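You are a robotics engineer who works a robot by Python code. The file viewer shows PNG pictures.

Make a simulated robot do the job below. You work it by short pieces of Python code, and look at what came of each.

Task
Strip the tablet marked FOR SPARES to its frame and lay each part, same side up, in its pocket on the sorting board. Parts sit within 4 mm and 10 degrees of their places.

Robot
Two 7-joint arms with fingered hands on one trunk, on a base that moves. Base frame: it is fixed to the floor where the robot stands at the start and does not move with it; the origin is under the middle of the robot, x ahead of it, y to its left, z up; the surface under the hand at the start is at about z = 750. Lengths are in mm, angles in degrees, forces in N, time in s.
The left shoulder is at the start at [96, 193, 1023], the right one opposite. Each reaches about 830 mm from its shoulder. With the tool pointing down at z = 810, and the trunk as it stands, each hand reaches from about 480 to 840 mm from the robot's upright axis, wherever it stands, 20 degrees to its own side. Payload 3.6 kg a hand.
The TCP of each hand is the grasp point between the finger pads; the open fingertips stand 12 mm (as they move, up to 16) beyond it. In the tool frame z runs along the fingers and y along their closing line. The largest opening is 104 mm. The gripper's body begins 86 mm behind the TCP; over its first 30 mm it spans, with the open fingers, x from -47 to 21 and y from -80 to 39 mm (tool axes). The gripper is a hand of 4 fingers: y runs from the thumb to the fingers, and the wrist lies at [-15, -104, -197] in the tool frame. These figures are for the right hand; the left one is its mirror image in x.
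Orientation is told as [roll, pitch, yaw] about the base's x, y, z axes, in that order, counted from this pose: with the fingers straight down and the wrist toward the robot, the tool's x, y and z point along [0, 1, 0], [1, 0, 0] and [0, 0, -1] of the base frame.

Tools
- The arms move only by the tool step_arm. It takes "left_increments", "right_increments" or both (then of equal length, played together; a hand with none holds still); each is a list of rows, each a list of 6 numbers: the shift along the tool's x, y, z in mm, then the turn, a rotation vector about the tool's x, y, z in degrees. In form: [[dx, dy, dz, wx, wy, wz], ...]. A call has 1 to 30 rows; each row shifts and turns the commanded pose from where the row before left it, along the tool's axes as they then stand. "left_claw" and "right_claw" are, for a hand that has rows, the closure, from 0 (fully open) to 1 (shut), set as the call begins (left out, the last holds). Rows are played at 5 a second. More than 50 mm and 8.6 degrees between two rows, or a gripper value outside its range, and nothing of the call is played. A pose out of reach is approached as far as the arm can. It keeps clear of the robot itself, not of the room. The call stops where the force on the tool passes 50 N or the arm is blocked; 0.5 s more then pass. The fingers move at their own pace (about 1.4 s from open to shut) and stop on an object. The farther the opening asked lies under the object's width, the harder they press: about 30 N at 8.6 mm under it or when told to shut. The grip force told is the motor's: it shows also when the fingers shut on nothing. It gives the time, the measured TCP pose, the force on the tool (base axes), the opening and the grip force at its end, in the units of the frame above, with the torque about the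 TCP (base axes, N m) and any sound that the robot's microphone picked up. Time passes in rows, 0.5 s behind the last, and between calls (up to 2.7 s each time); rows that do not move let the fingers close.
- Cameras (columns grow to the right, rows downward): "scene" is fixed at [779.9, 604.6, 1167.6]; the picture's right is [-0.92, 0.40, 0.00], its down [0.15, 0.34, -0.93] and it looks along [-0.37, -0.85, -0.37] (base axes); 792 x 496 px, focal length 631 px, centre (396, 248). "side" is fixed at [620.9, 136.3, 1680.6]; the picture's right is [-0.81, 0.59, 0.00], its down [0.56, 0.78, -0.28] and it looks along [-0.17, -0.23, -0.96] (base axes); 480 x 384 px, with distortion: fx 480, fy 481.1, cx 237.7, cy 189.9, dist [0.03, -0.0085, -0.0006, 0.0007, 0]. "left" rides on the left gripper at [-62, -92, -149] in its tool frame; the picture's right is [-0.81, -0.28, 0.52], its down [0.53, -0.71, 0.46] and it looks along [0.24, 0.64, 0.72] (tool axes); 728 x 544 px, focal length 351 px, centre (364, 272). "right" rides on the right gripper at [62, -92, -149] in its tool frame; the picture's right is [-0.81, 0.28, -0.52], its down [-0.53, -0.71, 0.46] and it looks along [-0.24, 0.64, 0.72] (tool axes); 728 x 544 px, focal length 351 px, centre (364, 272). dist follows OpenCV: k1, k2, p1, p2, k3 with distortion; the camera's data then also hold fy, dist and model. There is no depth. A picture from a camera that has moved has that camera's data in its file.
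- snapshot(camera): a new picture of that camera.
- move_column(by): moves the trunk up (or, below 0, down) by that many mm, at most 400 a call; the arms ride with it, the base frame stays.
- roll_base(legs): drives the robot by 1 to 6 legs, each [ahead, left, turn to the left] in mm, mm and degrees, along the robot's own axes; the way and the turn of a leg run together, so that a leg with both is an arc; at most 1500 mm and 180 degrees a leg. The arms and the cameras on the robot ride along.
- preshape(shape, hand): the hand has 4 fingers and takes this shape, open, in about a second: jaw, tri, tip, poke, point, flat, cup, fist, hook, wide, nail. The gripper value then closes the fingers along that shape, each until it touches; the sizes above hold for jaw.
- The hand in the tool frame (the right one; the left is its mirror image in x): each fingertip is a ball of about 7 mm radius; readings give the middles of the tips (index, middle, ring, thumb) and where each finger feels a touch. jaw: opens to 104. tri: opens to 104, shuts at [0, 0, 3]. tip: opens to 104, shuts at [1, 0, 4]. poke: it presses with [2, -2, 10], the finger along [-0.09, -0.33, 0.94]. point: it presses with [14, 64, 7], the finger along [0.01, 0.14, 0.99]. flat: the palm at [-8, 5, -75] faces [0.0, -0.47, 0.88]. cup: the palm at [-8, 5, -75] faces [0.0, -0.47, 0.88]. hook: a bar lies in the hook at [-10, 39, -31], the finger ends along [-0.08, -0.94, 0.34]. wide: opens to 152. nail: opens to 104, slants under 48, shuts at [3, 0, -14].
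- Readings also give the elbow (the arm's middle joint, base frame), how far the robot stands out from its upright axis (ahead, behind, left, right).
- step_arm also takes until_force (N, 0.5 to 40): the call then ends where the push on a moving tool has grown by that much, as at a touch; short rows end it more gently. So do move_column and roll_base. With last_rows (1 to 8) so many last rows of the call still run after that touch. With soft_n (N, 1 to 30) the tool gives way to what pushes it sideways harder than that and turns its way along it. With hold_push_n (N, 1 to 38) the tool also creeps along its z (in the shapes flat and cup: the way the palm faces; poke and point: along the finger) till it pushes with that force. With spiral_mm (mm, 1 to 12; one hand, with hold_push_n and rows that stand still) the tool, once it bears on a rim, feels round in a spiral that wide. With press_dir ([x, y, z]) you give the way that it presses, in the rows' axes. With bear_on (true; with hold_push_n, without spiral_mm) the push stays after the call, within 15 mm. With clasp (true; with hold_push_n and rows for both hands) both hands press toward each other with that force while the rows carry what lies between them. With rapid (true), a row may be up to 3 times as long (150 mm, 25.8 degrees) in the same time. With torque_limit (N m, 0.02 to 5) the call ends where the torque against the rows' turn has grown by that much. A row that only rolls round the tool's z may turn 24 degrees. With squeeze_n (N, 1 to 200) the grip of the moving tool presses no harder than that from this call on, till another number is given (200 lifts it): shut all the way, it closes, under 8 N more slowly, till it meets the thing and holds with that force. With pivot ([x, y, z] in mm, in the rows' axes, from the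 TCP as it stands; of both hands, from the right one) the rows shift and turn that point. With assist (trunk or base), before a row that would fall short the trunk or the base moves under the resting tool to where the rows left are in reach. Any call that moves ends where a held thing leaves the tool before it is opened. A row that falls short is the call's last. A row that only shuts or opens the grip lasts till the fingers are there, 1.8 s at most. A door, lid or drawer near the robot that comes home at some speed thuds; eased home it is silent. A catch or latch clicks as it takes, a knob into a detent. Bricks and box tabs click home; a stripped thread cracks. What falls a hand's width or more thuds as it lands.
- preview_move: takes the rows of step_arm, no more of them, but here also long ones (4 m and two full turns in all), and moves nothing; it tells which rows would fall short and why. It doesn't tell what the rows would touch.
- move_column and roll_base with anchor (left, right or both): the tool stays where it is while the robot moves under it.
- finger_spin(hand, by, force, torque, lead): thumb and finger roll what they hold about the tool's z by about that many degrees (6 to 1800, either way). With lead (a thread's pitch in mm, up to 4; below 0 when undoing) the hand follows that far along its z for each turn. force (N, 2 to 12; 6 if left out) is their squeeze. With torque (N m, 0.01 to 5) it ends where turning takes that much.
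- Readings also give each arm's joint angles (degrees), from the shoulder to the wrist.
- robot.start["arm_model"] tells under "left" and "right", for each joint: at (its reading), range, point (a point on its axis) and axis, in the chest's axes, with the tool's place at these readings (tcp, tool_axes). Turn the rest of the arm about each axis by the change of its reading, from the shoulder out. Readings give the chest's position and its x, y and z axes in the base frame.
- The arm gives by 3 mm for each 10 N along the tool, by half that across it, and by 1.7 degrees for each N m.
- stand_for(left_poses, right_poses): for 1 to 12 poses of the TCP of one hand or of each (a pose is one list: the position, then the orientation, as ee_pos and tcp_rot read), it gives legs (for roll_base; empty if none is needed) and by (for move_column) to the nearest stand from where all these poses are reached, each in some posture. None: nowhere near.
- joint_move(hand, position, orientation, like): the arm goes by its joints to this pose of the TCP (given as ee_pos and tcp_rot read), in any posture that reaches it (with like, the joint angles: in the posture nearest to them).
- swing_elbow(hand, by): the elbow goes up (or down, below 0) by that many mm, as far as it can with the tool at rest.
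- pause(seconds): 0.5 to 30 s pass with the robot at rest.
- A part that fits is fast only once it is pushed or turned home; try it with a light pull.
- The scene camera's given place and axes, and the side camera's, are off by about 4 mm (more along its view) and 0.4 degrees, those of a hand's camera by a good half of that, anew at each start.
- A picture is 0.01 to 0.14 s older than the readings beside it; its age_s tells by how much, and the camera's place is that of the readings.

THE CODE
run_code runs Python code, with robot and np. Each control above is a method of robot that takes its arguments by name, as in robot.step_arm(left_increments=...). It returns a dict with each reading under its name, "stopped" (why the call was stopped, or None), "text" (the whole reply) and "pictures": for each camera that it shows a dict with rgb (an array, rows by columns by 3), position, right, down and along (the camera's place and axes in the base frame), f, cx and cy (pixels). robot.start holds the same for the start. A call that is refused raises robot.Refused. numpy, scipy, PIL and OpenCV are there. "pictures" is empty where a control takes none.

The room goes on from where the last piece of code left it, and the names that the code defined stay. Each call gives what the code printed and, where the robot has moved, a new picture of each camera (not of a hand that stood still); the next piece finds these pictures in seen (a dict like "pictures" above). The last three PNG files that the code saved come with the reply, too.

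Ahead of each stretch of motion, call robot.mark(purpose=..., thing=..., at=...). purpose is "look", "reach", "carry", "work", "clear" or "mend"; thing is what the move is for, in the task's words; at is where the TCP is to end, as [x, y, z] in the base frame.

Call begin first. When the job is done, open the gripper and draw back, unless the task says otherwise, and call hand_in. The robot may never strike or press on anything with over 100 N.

Request:
begin()

```text
The code runs in /workdir/runs/start0.
t: 0.0
left_ee_pos: [549.1, 194.5, 1001.3]
left_tcp_rot: [0.0, 0.0, 0.0]
left_ft_force: [0.2, -0.1, 1.0]
left_ft_torque: [0.03, -0.01, 0.0]
left_width: 103.3
left_finger_force: 0.0
left_shape: jaw
left_fingertips: [[-6.7, 58.7, 2.8], [10.6, 58.8, 3.9], [28.5, 60.1, 0.1], [-0.7, -59.7, 1.8]]
left_joint angles: [114.2, 40.9, -36.7, 110.5, 59.6, -114.2, 45.7]
left_elbow: [340.9, 384.9, 993.9]
right_ee_pos: [534.6, -178.1, 1009.2]
right_tcp_rot: [0.0, 0.0, 0.0]
right_ft_force: [1.1, 0.4, -0.9]
right_ft_torque: [0.0, -0.01, -0.01]
right_width: 103.5
right_finger_force: 0.1
right_shape: jaw
right_fingertips: [[5.1, 57.9, 2.7], [-10.8, 59.2, 4.1], [-27.8, 58.8, 0.2], [0.5, -59.8, 2.2]]
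right_joint angles: [123.5, 45.2, -48.7, 112.7, -112.2, 108.8, -126.4]
right_elbow: [332.5, -400.2, 1027.9]
trunk travel left (down, up): [-250.0, 286.0]
robot x, y, heading: [-1.8, -4.2, 0.1]
stands out: [624.0, 292.0, 462.0, 476.0]
chest position: [79.1, -0.1, 1034.3]
chest axes: [[0.8012, 0.0, -0.5984], [0.0, 1.0, 0.0], [0.5984, 0.0, 0.8012]]
at 0 s; pictures: scene, right, left, side
```

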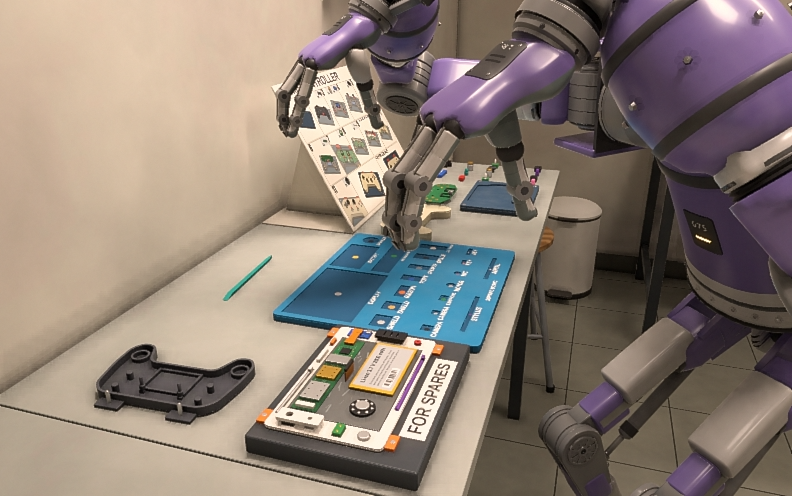

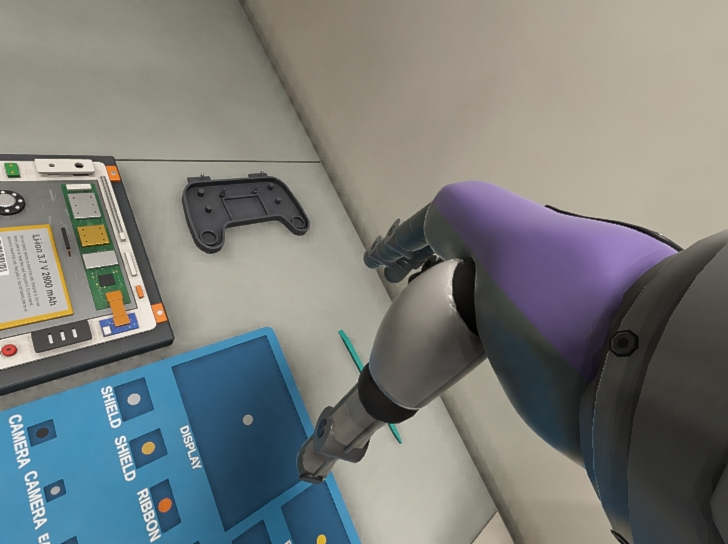

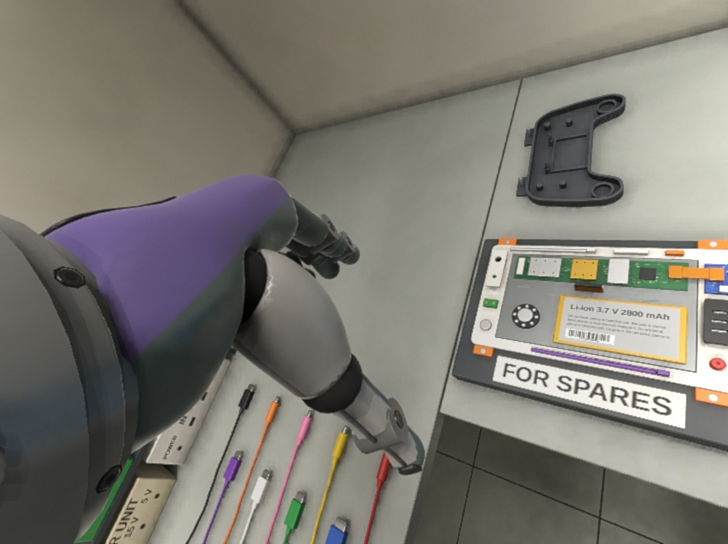

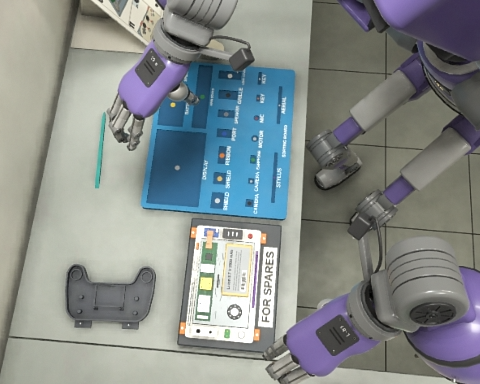

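```python
from PIL import Image
import cv2, os
print(robot.start.keys())
P=robot.start['pictures']
for k,v in P.items():
    print(k,{a:(b if a!='rgb' else b.shape) for a,b in v.items()})
def crop(img,box,s,name):
    x0,y0,x1,y1=box
    im=Image.fromarray(img[y0:y1,x0:x1]).resize((int((x1-x0)*s),int((y1-y0)*s)),Image.LANCZOS)
    im.save(name)
crop(P['scene']['rgb'],(230,220,530,496),4,'a.png')
crop(P['left']['rgb'],(440,220,728,440),4.5,'b.png')
crop(P['side']['rgb'],(130,50,310,360),4,'c.png')
print(robot.start['arm_model'])
print(os.getcwd())
```

```text
dict_keys(['stopped', 'text', 't', 'left_ee_pos', 'left_tcp_rot', 'left_ft_force', 'left_ft_torque', 'left_width', 'left_finger_force', 'left_shape', 'left_fingertips', 'left_joint angles', 'left_elbow', 'right_ee_pos', 'right_tcp_rot', 'right_ft_force', 'right_ft_torque', 'right_width', 'right_finger_force', 'right_shape', 'right_fingertips', 'right_joint angles', 'right_elbow', 'trunk travel left (down, up)', 'robot x, y, heading', 'stands out', 'chest position', 'chest axes', 'pictures', 'arm_model'])
scene {'position': array([ 779.9,  604.6, 1167.6]), 'right': array([-0.9168,  0.3994,  0.    ]), 'down': array([ 0.1466,  0.3365, -0.9302]), 'along': array([-0.3715, -0.8528, -0.367 ]), 'f': 630.8, 'cx': 396.0, 'cy': 248.0, 'age_s': 0.086, 'rgb': (496, 792, 3)}
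right {'position': array([ 443. , -114.8, 1158.1]), 'right': array([ 0.2749, -0.8109,  0.5165]), 'down': array([-0.7132, -0.5323, -0.4562]), 'along': array([ 0.6448, -0.2429, -0.7247]), 'f': 351.4, 'cx': 364.0, 'cy': 272.0, 'age_s': 0.043, 'rgb': (544, 728, 3)}
left {'position': array([ 455.9,  131.4, 1151.2]), 'right': array([-0.2744, -0.8096, -0.5188]), 'down': array([-0.7134,  0.5332, -0.4547]), 'along': array([ 0.6447,  0.2453, -0.724 ]), 'f': 351.4, 'cx': 364.0, 'cy': 272.0, 'age_s': 0.03, 'rgb': (544, 728, 3)}
side {'position': array([ 620.9,  136.3, 1680.6]), 'right': array([-0.809 ,  0.5877,  0.    ]), 'down': array([ 0.564 ,  0.7763, -0.2816]), 'along': array([-0.1655, -0.2278, -0.9595]), 'f': 480.0, 'cx': 237.7, 'cy': 189.9, 'fy': 481.1, 'dist': array([ 0.03  , -0.0085, -0.0006,  0.0007,  0.    ]), 'model': 'radial', 'age_s': 0.09, 'rgb': (384, 480, 3)}
{'left': {'at': [114.2, 40.86, -36.71, 110.5, 59.63, -114.19, 45.69], 'range': [[-66.0, 170.0], [-23.0, 147.0], [-147.0, 147.0], [2.0, 144.0], [-164.0, 164.0], [-115.0, 115.0], [-172.0, 172.0]], 'point': [[20.0, 124.6, 0.0], [20.0, 192.6, 0.0], [84.6, 253.8, 29.0], [236.1, 383.5, 122.7], [235.3, 336.6, 207.3], [193.2, 208.8, 349.5], [246.0, 208.8, 334.1]], 'axis': [[0.0, -1.0, 0.0], [-0.41, 0.0, 0.9121], [-0.6899, -0.6542, -0.3101], [0.7234, -0.6064, -0.3302], [0.2154, 0.6526, -0.7264], [-0.2003, -0.6986, -0.6869], [-0.9601, 0.0002, 0.2797]], 'slides': [False, False, False, False, False, False, False], 'tcp': [394.9, 193.8, 254.0], 'tool_axes': [[0.0002, 1.0, -0.0002], [0.8012, 0.0, 0.5985], [0.5985, -0.0002, -0.8012]]}, 'right': {'at': [123.52, 45.22, -48.73, 112.68, -112.24, 108.8, -126.37], 'range': [[-66.0, 170.0], [-23.0, 147.0], [-147.0, 147.0], [2.0, 144.0], [-164.0, 164.0], [-115.0, 115.0], [-172.0, 172.0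]], 'point': [[20.0, -124.6, 0.0], [20.0, -192.6, 0.0], [75.0, -259.1, 36.4], [205.6, -398.6, 146.0], [208.2, -341.5, 223.9], [178.5, -192.3, 347.2], [231.3, -192.3, 331.8]], 'axis': [[0.0, -1.0, 0.0], [0.5523, 0.0, -0.8337], [0.5872, -0.7098, 0.389], [-0.8054, -0.4646, 0.3681], [-0.1521, 0.7622, 0.6292], [-0.2255, 0.5931, -0.7729], [0.96, 0.0, -0.28]], 'slides': [False, False, False, False, False, False, False], 'tcp': [380.1, -177.3, 251.6], 'tool_axes': [[0.0001, 1.0, 0.0001], [0.8014, -0.0001, 0.5981], [0.5981, 0.0001, -0.8014]]}}
/workdir/runs/start0
at 0 s; pictures: a.png, b.png, c.png
```

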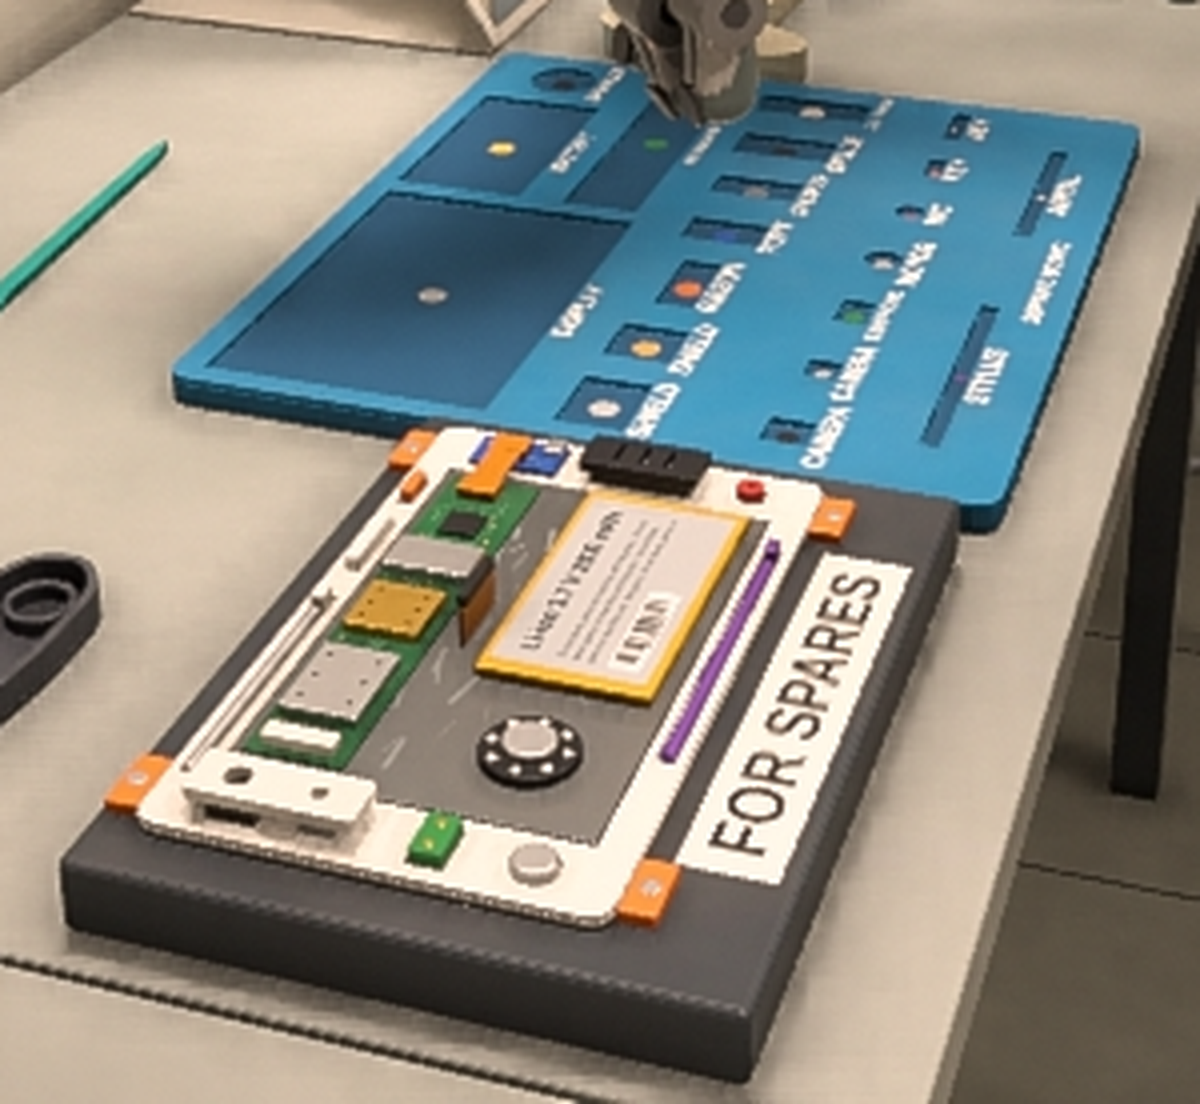

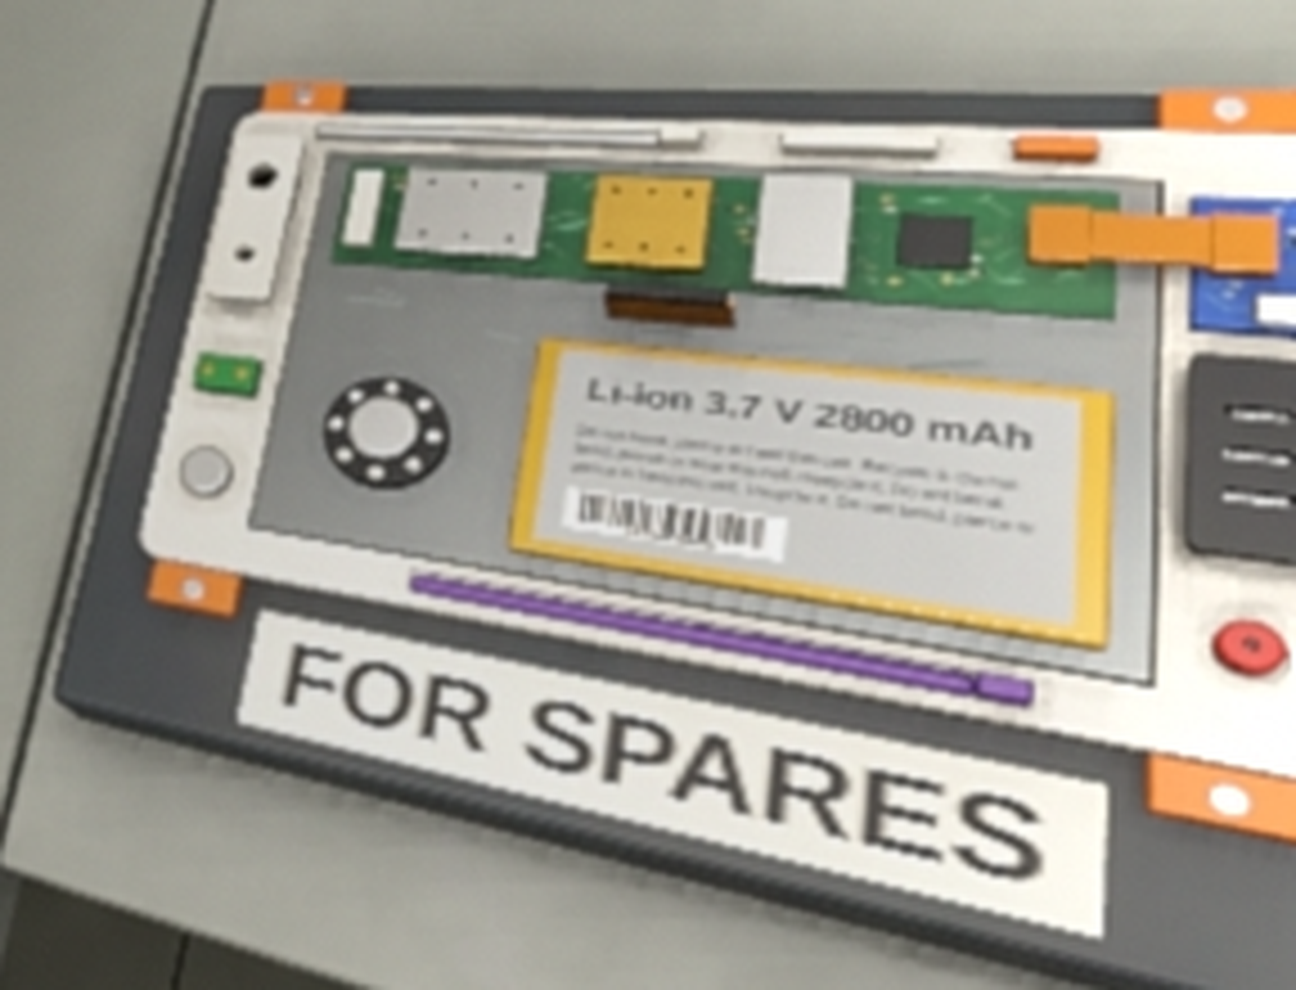

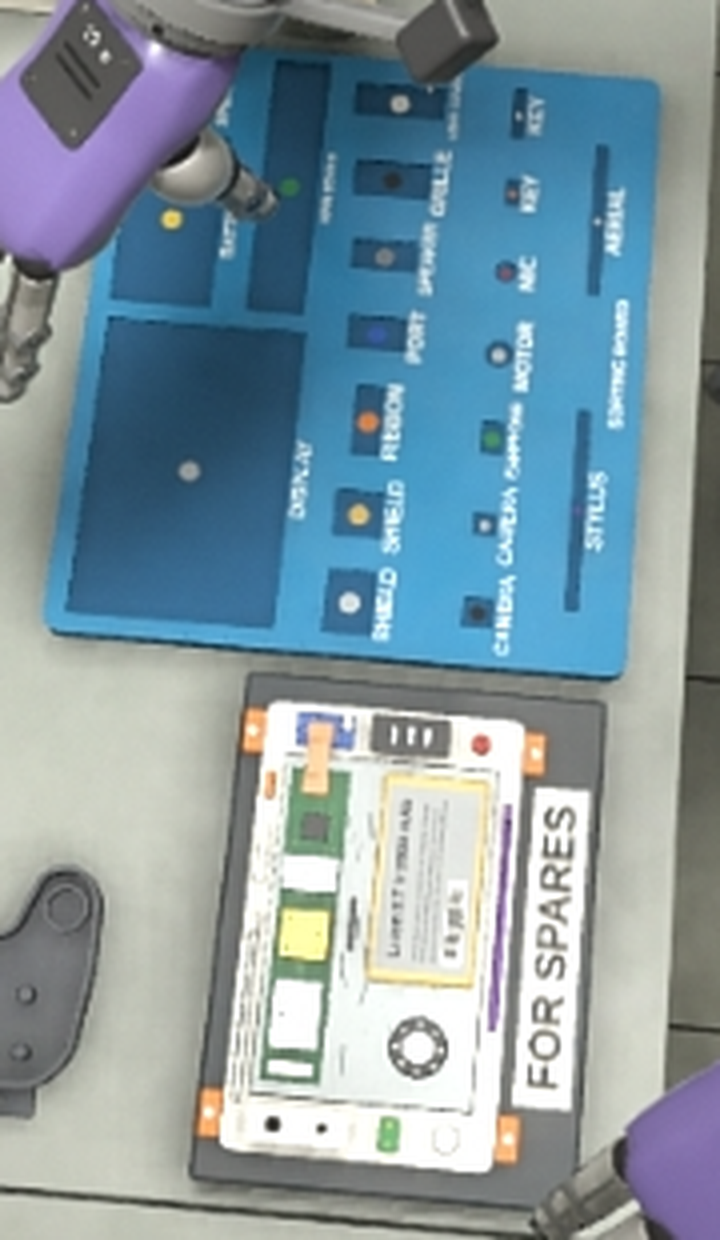

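```python
from scipy.spatial.transform import Rotation as Rot
def camR(c):
    M=np.array([c['right'],c['down'],c['along']],float)
    u,s,vt=np.linalg.svd(M); return u@vt
def proj(c,X):
    X=np.asarray(X,float)
    q=(X-c['position'])@camR(c).T
    x=q[...,0]/q[...,2]; y=q[...,1]/q[...,2]
    if 'dist' in c:
        k1,k2,p1,p2,k3=c['dist']; r2=x*x+y*y
        d=1+k1*r2+k2*r2*r2+k3*r2**3
        x,y=x*d+2*p1*x*y+p2*(r2+2*x*x), y*d+p1*(r2+2*y*y)+2*p2*x*y
    return np.stack([c['cx']+c['f']*x, c['cy']+c.get('fy',c['f'])*y],-1)
def ray(c,uv):
    x=(uv[0]-c['cx'])/c['f']; y=(uv[1]-c['cy'])/c.get('fy',c['f'])
    if 'dist' in c:
        K=np.eye(3)
        x,y=cv2.undistortPoints(np.array([[[x,y]]]),K,np.array(c['dist']))[0,0]
    d=np.array([x,y,1.])@camR(c); return d/np.linalg.norm(d)
def back(c,uv,z):
    d=ray(c,uv); return c['position']+d*(z-c['position'][2])/d[2]
def tri(obs):
    A=np.zeros((3,3));b=np.zeros(3)
    for c,uv in obs:
        d=ray(c,uv);M=np.eye(3)-np.outer(d,d);A+=M;b+=M@c['position']
    X=np.linalg.solve(A,b)
    return X,[np.round(proj(c,X)-uv,1) for c,uv in obs]
def ortho(c,xr,yr,z,s,grid=0,name=None):
    # picture: up = +x, left = +y
    H=int((xr[1]-xr[0])*s);W=int((yr[1]-yr[0])*s)
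    xs=xr[1]-(np.arange(H)+.5)/s; ys=yr[1]-(np.arange(W)+.5)/s
    X=np.stack([xs[:,None]+0*ys[None],ys[None]+0*xs[:,None],np.full((H,W),z)],-1)
    uv=proj(c,X).astype(np.float32)
    im=cv2.remap(c['rgb'],uv[...,0]-OFF,uv[...,1]-OFF,cv2.INTER_CUBIC)
    if grid:
        for x in range(int(np.ceil(xr[0]/grid))*grid,int(xr[1])+1,grid):
            r=int((xr[1]-x)*s); cv2.line(im,(0,r),(12,r),(255,0,0),1); cv2.putText(im,str(x),(14,r+4),0,.4,(255,0,0),1)
        for y in range(int(np.ceil(yr[0]/grid))*grid,int(yr[1])+1,grid):
            r=int((yr[1]-y)*s); cv2.line(im,(r,0),(r,12),(255,0,0),1); cv2.putText(im,str(y),(r-12,24),0,.4,(255,0,0),1)
    if name: Image.fromarray(im).save(name)
    return im
OFF=0.5
# triangulate: yellow shield dot, display dot, red mic, clamp screws
def sc(u,v): return (230+u/4,220+v/4)
def lf(u,v): return (440+u/4.5,220+v/4.5)
def sd(u,v): return (130+u/4,50+v/4)
S,L,R_,D=P['scene'],P['left'],P['right'],P['side']
print('disp dot',tri([(S,sc(431,295)),(D,sd(189,471)),(R_,(248,420))]))
print('shield dot',tri([(S,sc(602,408)),(D,sd(349,602)),(R_,(134,399.5))]))
print('shield2 dot',tri([(S,sc(645,348)),(D,sd(358,515)),(R_,(149,448.5))]))
print('mic',tri([(S,sc(750,486)),(D,sd(481,744)),(L,lf(1251,643)),(R_,(9,350))]))
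print('clamp1',tri([(S,sc(651,888)),(D,sd(507,1138)),(L,lf(193,589))]))
print('clamp2',tri([(S,sc(138,777)),(D,sd(208,1112)),(L,lf(304,96)),(R_,(114,172.5))]))
print('clamp3',tri([(S,sc(833,517)),(D,sd(535,753)),(L,lf(1229,799))]))
print('clamp4',tri([(S,sc(414,449)),(D,sd(253,731)),(L,lf(1229,108)),(R_,(160,313))]))
```

```text
disp dot (array([ 532.01667287, -185.79358671,  772.03049365]), [array([-2.9, -0.3]), array([ 1.7, -0.1]), array([-0.4,  1.1])])
shield dot (array([506.65205836, -84.57044504, 770.17522262]), [array([-3.2, -0.2]), array([ 1.4, -0.2]), array([-1.5,  1.4])])
shield2 dot (array([ 477.24409545, -118.44373966,  770.57884121]), [array([-3.4, -0.1]), array([ 1.4, -0.2]), array([-2.2,  2. ])])
mic (array([500.36333117,  13.57381756, 789.44753198]), [array([-4.4,  1. ]), array([1. , 0.6]), array([9.8, 3. ]), array([-3.8, -2.1])])
clamp1 (array([595.52853822, 163.57885202, 787.11820569]), [array([-4.4, -1.3]), array([1.5, 1.1]), array([2.1, 1.9])])
clamp2 (array([695.6915866 ,  74.94428477, 785.83034057]), [array([-4.5,  0.3]), array([1.7, 0.1]), array([3.4, 0.3]), array([-1.5, -1.7])])
clamp3 (array([482.58577097,  33.94555819, 787.7731493 ]), [array([-4. , -0.4]), array([1.5, 1.7]), array([7.4, 3.6])])
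clamp4 (array([582.44898725, -54.95261626, 785.66376075]), [array([-4.5,  0.6]), array([1.5, 0.5]), array([8.5, 0.6]), array([-2.1, -1.7])])
at 0 s; pictures: none, as the robot has not moved
```

```python
a=ortho(D,(250,800),(-500,250),775,1.6,50,'a.png')
b=ortho(S,(250,800),(-500,250),775,1.6,50,'b.png')
c=ortho(R_,(250,800),(-500,250),775,1.6,50,'c.png')
```

```text
at 0 s; pictures: a.png, b.png, c.png
```

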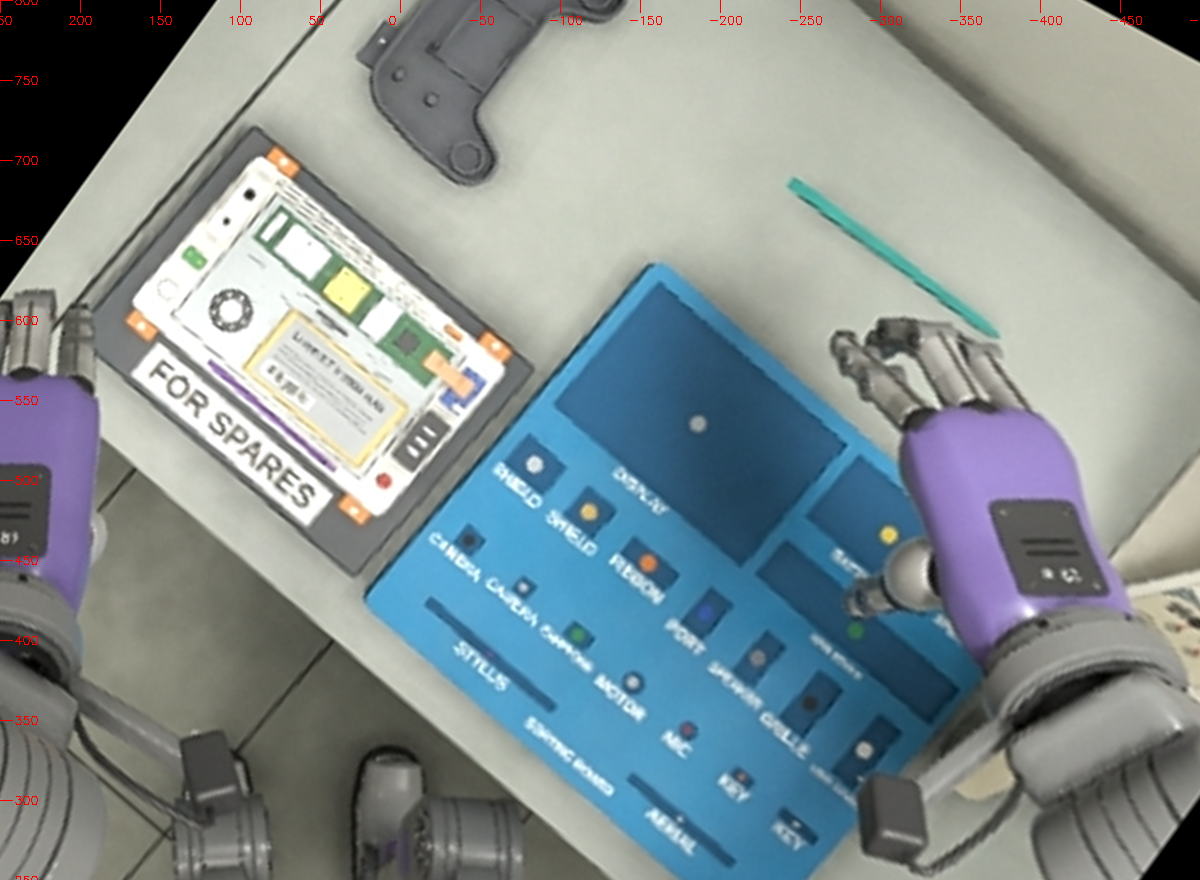

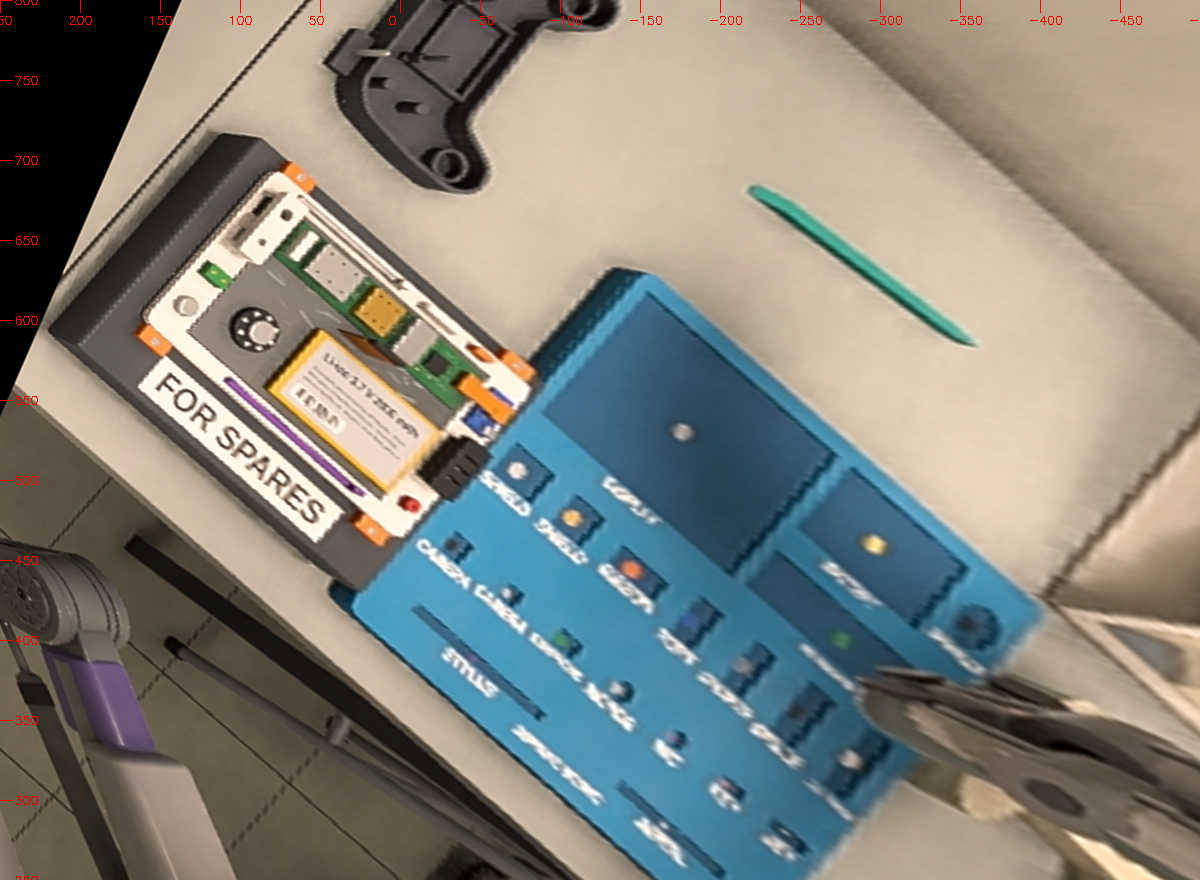

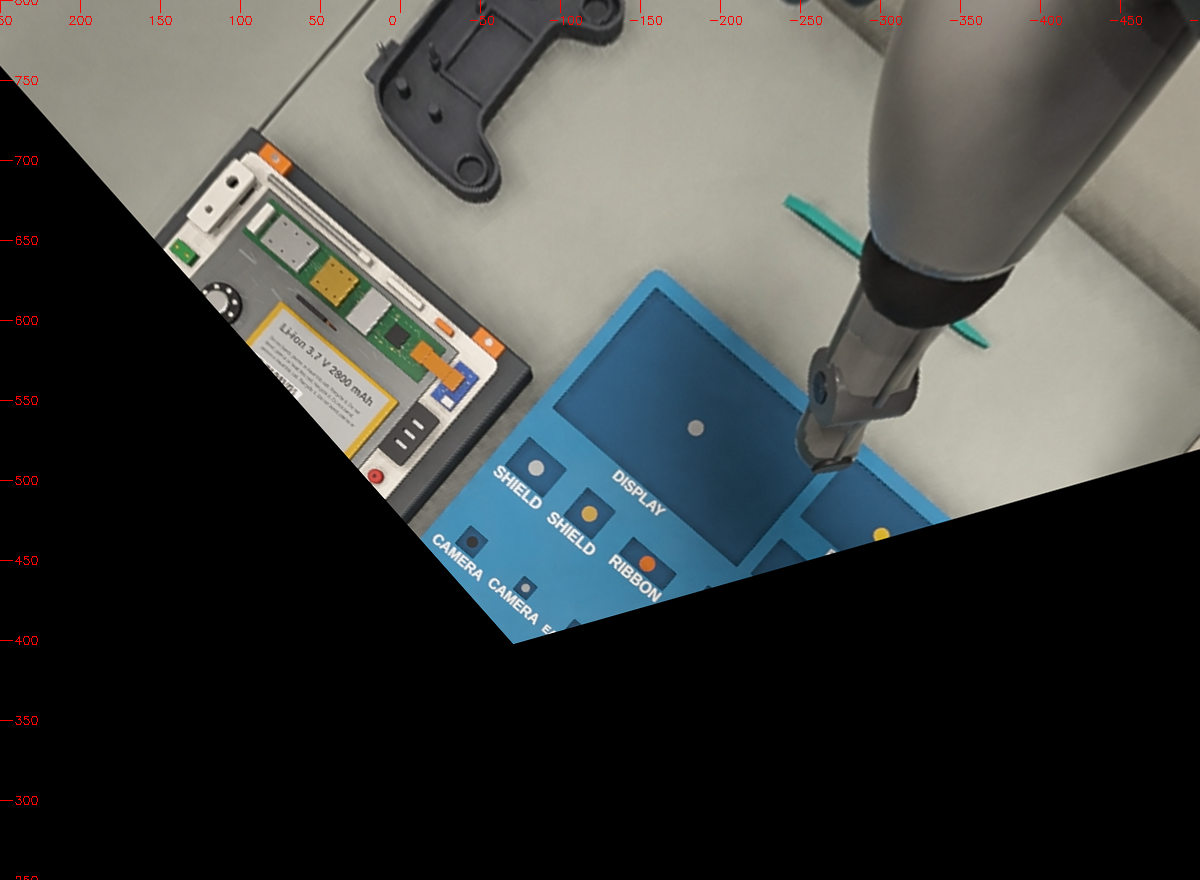

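```python
from scipy.optimize import least_squares
R0=np.array([[0,1,0],[1,0,0],[0,0,-1.]]).T
def Rt(rpy): return Rot.from_euler('xyz',rpy,degrees=True).as_matrix()@R0
TH=np.radians(-41.0)
U=np.array([np.cos(TH),np.sin(TH),0]);V=np.array([-np.sin(TH),np.cos(TH),0])
def W(u,v,z): return u*U+v*V+np.array([0,0,z])
def toW(p): p=np.asarray(p);return np.array([p@U,p@V,p[2]])
AM=robot.start['arm_model']
def fk(hand,q,full=False):
    m=AM[hand];Rr=np.eye(3);t=np.zeros(3);pts=[]
    for i in range(7):
        a=np.array(m['axis'][i]);p=np.array(m['point'][i])
        pts.append(Rr@p+t)
        Ri=Rot.from_rotvec(a/np.linalg.norm(a)*np.radians(q[i]-m['at'][i])).as_matrix()
        t=Rr@(p-Ri@p)+t;Rr=Rr@Ri
    out=(Rr@np.array(m['tcp'])+t,Rr@np.array(m['tool_axes']).T)
    return out+(pts,) if full else out
CH_p=np.array(robot.start['chest position']);CH_R=np.array(robot.start['chest axes']).T
def ik(hand,p,Rw,base,q0=None,dz=0):
    bx,by,bh=base;Rb=Rot.from_euler('z',bh,degrees=True).as_matrix()
    cp=Rb@(CH_p+[0,0,dz])+[bx,by,0];cR=Rb@CH_R
    pc=cR.T@(p-cp);Rc=cR.T@Rw
    rg=np.array(AM[hand]['range']);mid=rg.mean(1);hw=(rg[:,1]-rg[:,0])/2
    if q0 is None:q0=np.clip(AM[hand]['at'],rg[:,0]+1,rg[:,1]-1)
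    def f(q):
        a,b=fk(hand,q)
        return np.r_[a-pc,200*Rot.from_matrix(Rc.T@b).as_rotvec(),1.0*((q-mid)/hw)**4]
    r=least_squares(f,q0,bounds=(rg[:,0],rg[:,1]),max_nfev=60)
    return r.x,np.linalg.norm(r.fun[:6]),np.min(np.minimum(r.x-rg[:,0],rg[:,1]-r.x))
for nm,p in dict(c1=(595.5,163.6),c2=(695.7,75),c3=(482.6,34),c4=(582.4,-55),disp=(532,-186),aer=(287,-175),key=(285,-247),lens=(332,-290),spk=(415,-365),sty=(390,-57)).items():
    print(nm,toW([*p,0]).round())
tg=[(450,515,790),(350,515,790),(465,350,790),(355,335,790),(525,210,775),(330,50,775),(378,0,775),(440,0,775),(552,0,775),(330,215,775)]
for hand in ['right','left']:
  for bu,bv,bh in [(-150,300,-41),(-150,380,-41),(-100,330,-41),(-150,200,-41)]:
    b=W(bu,bv,0)
    for yaw in ([0,90] if hand=='right' else [0,-90]):
        res=[ik(hand,W(*t),Rt([0,0,-41+yaw]),(b[0],b[1],bh)) for t in tg]
        print(hand,bu,bv,yaw,[(int(r[1]),int(r[2])) for r in res])
```

```text
c1 [342. 514.   0.]
c2 [476. 513.   0.]
c3 [342. 342.   0.]
c4 [476. 341.   0.]
disp [524. 209.   0.]
aer [331.  56.   0.]
key [377.   1.   0.]
lens [441.  -1.   0.]
spk [553.  -3.   0.]
sty [332. 213.   0.]
right -150 300 0 [(0, 4), (0, 8), (0, 35), (0, 29), (0, 37), (0, 11), (0, 24), (0, 38), (0, 20), (0, 12)]
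right -150 300 90 [(78, 0), (40, 0), (85, 0), (50, 0), (40, 0), (121, 0), (146, 0), (149, 0), (57, 0), (58, 0)]
right -150 380 0 [(0, 20), (0, 22), (0, 37), (0, 20), (0, 38), (0, 17), (0, 27), (0, 22), (0, 6), (0, 9)]
right -150 380 90 [(77, 0), (41, 0), (38, 0), (59, 0), (40, 0), (158, 0), (62, 0), (46, 0), (74, 0), (85, 0)]
right -100 330 0 [(0, 13), (0, 12), (0, 37), (0, 15), (0, 36), (0, 3), (0, 17), (0, 30), (0, 22), (0, 0)]
right -100 330 90 [(58, 0), (21, 0), (23, 0), (17, 0), (104, 0), (132, 0), (158, 0), (158, 0), (46, 0), (55, 0)]
right -150 200 0 [(53, 0), (37, 0), (0, 16), (0, 22), (0, 36), (0, 9), (0, 19), (0, 33), (0, 37), (0, 22)]
right -150 200 90 [(89, 0), (49, 0), (82, 0), (42, 0), (36, 0), (79, 0), (106, 0), (116, 0), (45, 0), (14, 0)]
left -150 300 0 [(0, 32), (0, 13), (0, 36), (0, 21), (0, 22), (0, 2), (29, 0), (41, 0), (80, 0), (0, 26)]
left -150 300 -90 [(0, 32), (0, 36), (0, 39), (0, 43), (13, 9), (0, 16), (4, 0), (32, 0), (94, 0), (0, 44)]
left -150 380 0 [(0, 33), (0, 13), (0, 34), (0, 25), (0, 3), (46, 0), (84, 0), (95, 0), (131, 0), (0, 17)]
left -150 380 -90 [(0, 36), (0, 40), (0, 37), (0, 44), (32, 4), (5, 0), (53, 0), (78, 0), (133, 0), (0, 30)]
left -100 330 0 [(0, 24), (0, 2), (0, 33), (0, 14), (0, 22), (14, 0), (46, 0), (51, 0), (79, 0), (0, 23)]
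left -100 330 -90 [(0, 37), (0, 31), (0, 42), (0, 32), (0, 19), (0, 12), (5, 0), (27, 0), (79, 0), (0, 37)]
left -150 200 0 [(0, 38), (0, 19), (0, 30), (0, 14), (0, 39), (0, 20), (0, 11), (0, 8), (24, 0), (0, 18)]
left -150 200 -90 [(0, 24), (0, 32), (0, 35), (0, 40), (0, 15), (0, 33), (0, 21), (0, 10), (57, 2), (0, 38)]
at 0 s; pictures: none, as the robot has not moved
```

```python
def orthoW(c,ur,vr,z,s,grid=10,name=None,lines=False):
    H=int((ur[1]-ur[0])*s);Wd=int((vr[1]-vr[0])*s)
    us=ur[1]-(np.arange(H)+.5)/s; vs=vr[1]-(np.arange(Wd)+.5)/s
    X=us[:,None,None]*U+vs[None,:,None]*V+np.array([0,0,z])
    uv=proj(c,X).astype(np.float32)
    im=cv2.remap(c['rgb'],uv[...,0]-OFF,uv[...,1]-OFF,cv2.INTER_CUBIC)
    if grid:
        ov=im.copy()
        for x in range(int(np.ceil(ur[0]/grid))*grid,int(ur[1])+1,grid):
            r=int((ur[1]-x)*s); cv2.line(im,(0,r),(10,r),(255,0,0),1); cv2.putText(im,str(x),(12,r+4),0,.4,(255,0,0),1)
            if lines: cv2.line(ov,(0,r),(Wd,r),(255,0,255),1)
        for y in range(int(np.ceil(vr[0]/grid))*grid,int(vr[1])+1,grid):
            r=int((vr[1]-y)*s); cv2.line(im,(r,0),(r,10),(255,0,0),1); cv2.putText(im,str(y),(r-12,22),0,.4,(255,0,0),1)
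            if lines: cv2.line(ov,(r,0),(r,H),(255,0,255),1)
        if lines: im=cv2.addWeighted(im,.7,ov,.3,0)
    if name: Image.fromarray(im).save(name)
    return im
orthoW(L,(325,495),(310,545),790,5.5,10,'a.png');
orthoW(R_,(325,495),(310,545),790,5.5,10,'b.png');
orthoW(S,(325,495),(310,545),790,5.5,10,'c.png');
```

```text
at 0 s; pictures: a.png, b.png, c.png
```

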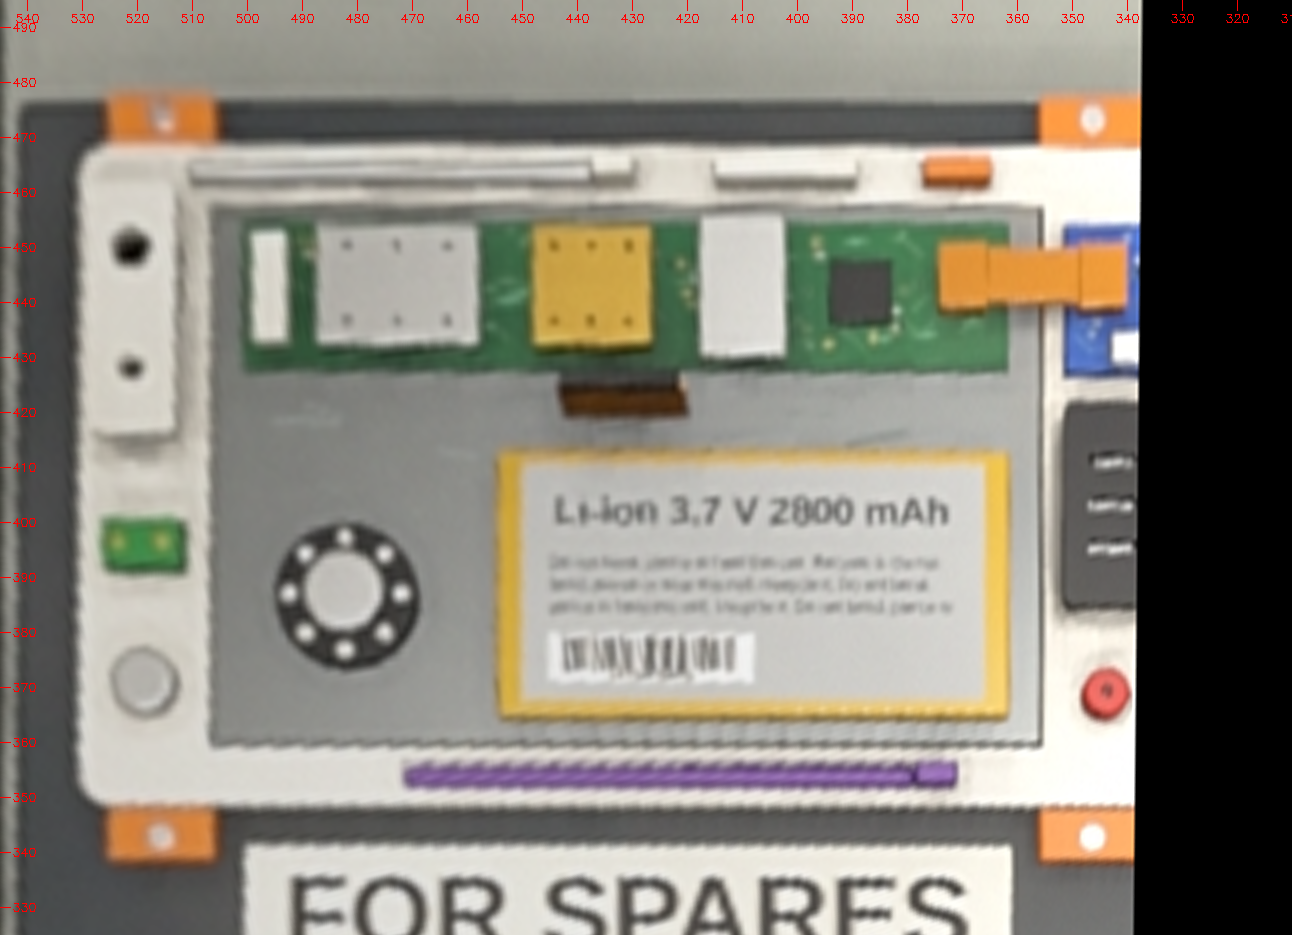

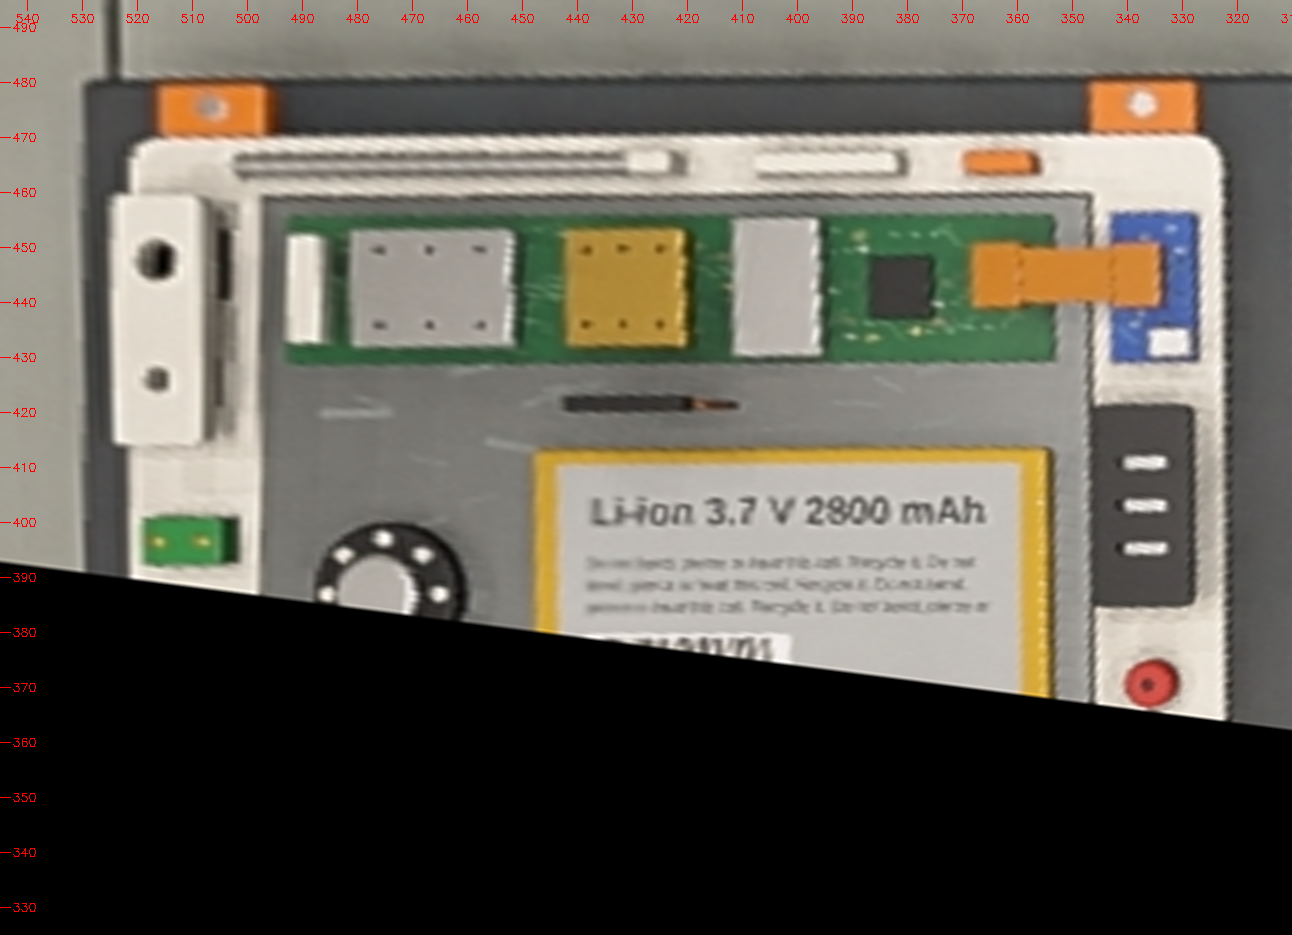

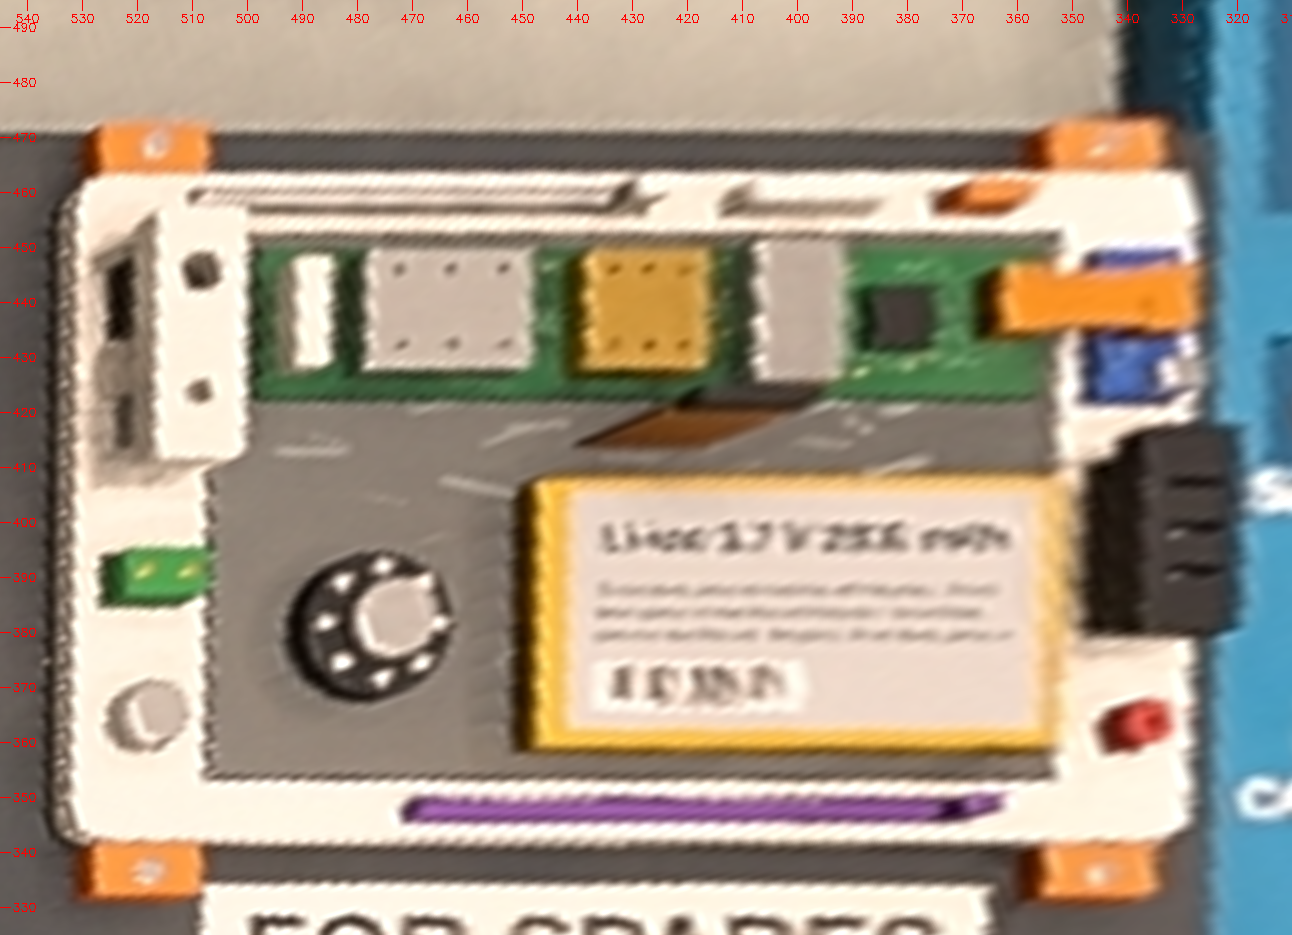

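```python
import time
vp=[(370,515,790),(449,515,790),(370,340,790),(443,340,790),(441,-1,772),(376,268,772),(377,90,772),(552,70,772)]
up=[(386,478,790),(465,465,790),(353,417,790),(524,209,790),(553,-3,772),(377,1,772),(331,56,772),(332,213,772)]
t0=time.time()
for bu,bv,bh,dz in [(-150,150,-41,0),(-110,150,-41,0),(-110,110,-41,0),(-130,150,-55,0),(-150,200,-55,0),(-150,150,-41,-60),(-110,150,-41,60)]:
    b=W(bu,bv,0);out=[]
    for tg,yaw in ((vp,-90),(up,0)):
        res=[ik('left',W(*t),Rt([0,0,-41+yaw]),(b[0],b[1],bh),dz=dz) for t in tg]
        out.append([(int(r[1]),int(r[2])) for r in res])
    print(bu,bv,bh,dz,out)
print(time.time()-t0)
pl=[[*W(*t),0,0,-131] for t in [vp[i] for i in (0,1,2,4,5,7)]]+[[*W(*t),0,0,-41] for t in [up[i] for i in (1,2,4,5,6,7)]]
try:
    r=robot.stand_for(left_poses=[[float(x) for x in p] for p in pl]);print(r['text'])
except Exception as e: print(e)
```

```text
-150 150 -41 0 [[(0, 27), (0, 19), (0, 38), (0, 34), (0, 21), (0, 41), (0, 43), (29, 9)], [(0, 28), (0, 38), (0, 16), (0, 34), (2, 0), (0, 21), (0, 26), (0, 14)]]
-110 150 -41 0 [[(0, 29), (0, 24), (0, 39), (0, 37), (0, 27), (0, 38), (0, 45), (3, 9)], [(0, 20), (0, 36), (0, 8), (0, 37), (0, 10), (0, 20), (0, 24), (0, 6)]]
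-110 110 -41 0 [[(0, 25), (0, 19), (0, 30), (0, 35), (0, 33), (0, 39), (0, 42), (0, 21)], [(0, 24), (0, 40), (0, 11), (0, 35), (0, 19), (0, 27), (0, 21), (0, 3)]]
-130 150 -55 0 [[(0, 27), (0, 23), (0, 35), (0, 35), (0, 47), (0, 33), (0, 37), (0, 41)], [(0, 18), (0, 33), (0, 5), (0, 25), (0, 32), (0, 25), (0, 19), (0, 0)]]
-150 200 -55 0 [[(0, 32), (0, 27), (0, 37), (0, 38), (0, 37), (0, 37), (0, 46), (5, 9)], [(0, 17), (0, 33), (0, 6), (0, 31), (0, 18), (0, 27), (0, 16), (0, 7)]]
-150 150 -41 -60 [[(0, 19), (0, 15), (0, 33), (0, 30), (0, 21), (0, 38), (0, 41), (27, 9)], [(0, 28), (0, 32), (0, 16), (0, 32), (1, 0), (0, 21), (0, 25), (0, 13)]]
-110 150 -41 60 [[(0, 33), (0, 27), (0, 42), (0, 40), (0, 26), (0, 41), (0, 46), (8, 9)], [(0, 22), (0, 38), (0, 11), (0, 41), (0, 8), (0, 20), (0, 23), (0, 10)]]
21.17312455177307
legs: [[150.0, -75.0, 0.0], [0.0, 0.0, -30.0]]
by: 200.0
at 0 s; pictures: scene, side
```

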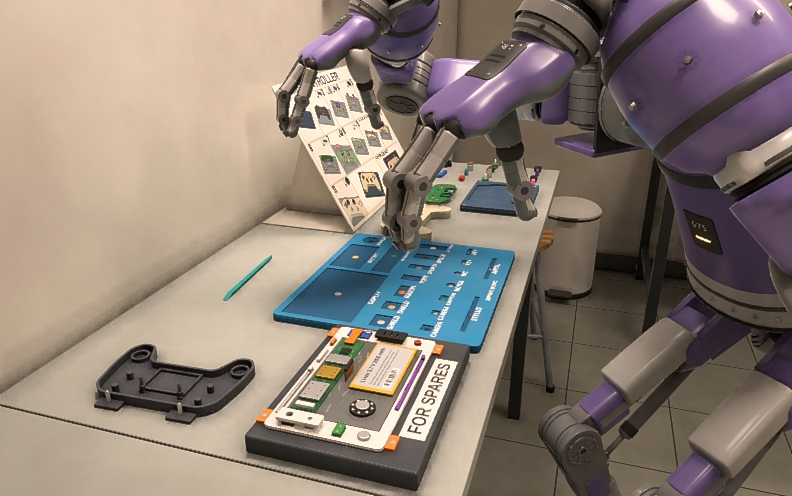

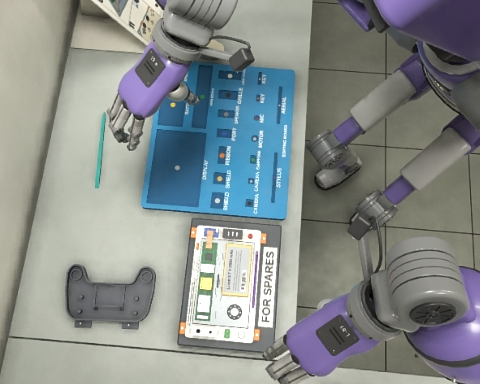

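```python
def rows_from(p0,Ra,poses):
    rows=[];p=np.array(p0,float);Rc=Ra.copy()
    for q,Rq in poses:
        d=Rc.T@(np.array(q)-p);w=np.degrees(Rot.from_matrix(Rc.T@Rq).as_rotvec())
        rows.append([float(x) for x in np.r_[d,w]]);p=np.array(q,float);Rc=Rq
    return rows
def virt(stand,t,yaw):
    bu,bv,bh=stand;b=W(bu,bv,0);Rb=Rot.from_euler('z',bh,degrees=True).as_matrix()
    return Rb.T@(W(*t)-b),Rt([0,0,-41+yaw-bh])
st=robot.start
for stand in [(-130,130,-41),(-150,130,-41)]:
  for seq in ([((370,515,790),-90),((376,135,772),-90),((449,515,790),-90),((441,-1,772),-90),((370,340,790),-90),((552,70,772),-90)],
            [((386,478,790),0),((553,-3,772),0),((353,417,790),0),((332,213,772),0),((465,465,790),0),((331,56,772),0),((377,1,772),0)]):
    rows=rows_from(st['left_ee_pos'],Rt(st['left_tcp_rot']),[virt(stand,t,y) for t,y in seq])
    try:
        r=robot.preview_move(left_increments=rows);print(stand,r['text'])
    except Exception as e: print(e)
```

```text
(-130, 130, -41) left hand would fall short: row 6 (row 6: the arm is stretched; short by 25.0 mm and 0.0 degrees; the last pose is in reach with the trunk moved by -100.0 mm; with assist the robot looks for a place from which the rows are in reach)
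left fingertips at the last pose, as now bent (base frame): [[675.0, -119.0, 770.0], [692.0, -120.0, 769.0], [709.0, -121.0, 773.0], [681.0, -2.0, 771.0]]
(-130, 130, -41) every row is in reach
left fingertips at the last pose, as now bent (base frame): [[564.0, -136.0, 770.0], [565.0, -119.0, 769.0], [566.0, -102.0, 773.0], [447.0, -130.0, 771.0]]
(-150, 130, -41) left hand would fall short: row 6 (row 6: the arm is stretched; short by 52.0 mm and 0.0 degrees; the last pose is in reach with the trunk moved by -200.0 mm; with assist the robot looks for a place from which the rows are in reach)
left fingertips at the last pose, as now bent (base frame): [[695.0, -119.0, 770.0], [712.0, -120.0, 769.0], [729.0, -121.0, 773.0], [701.0, -2.0, 771.0]]
(-150, 130, -41) every row is in reach
left fingertips at the last pose, as now bent (base frame): [[584.0, -136.0, 770.0], [585.0, -119.0, 769.0], [586.0, -102.0, 773.0], [467.0, -130.0, 771.0]]
at 0 s; pictures: scene, side
```

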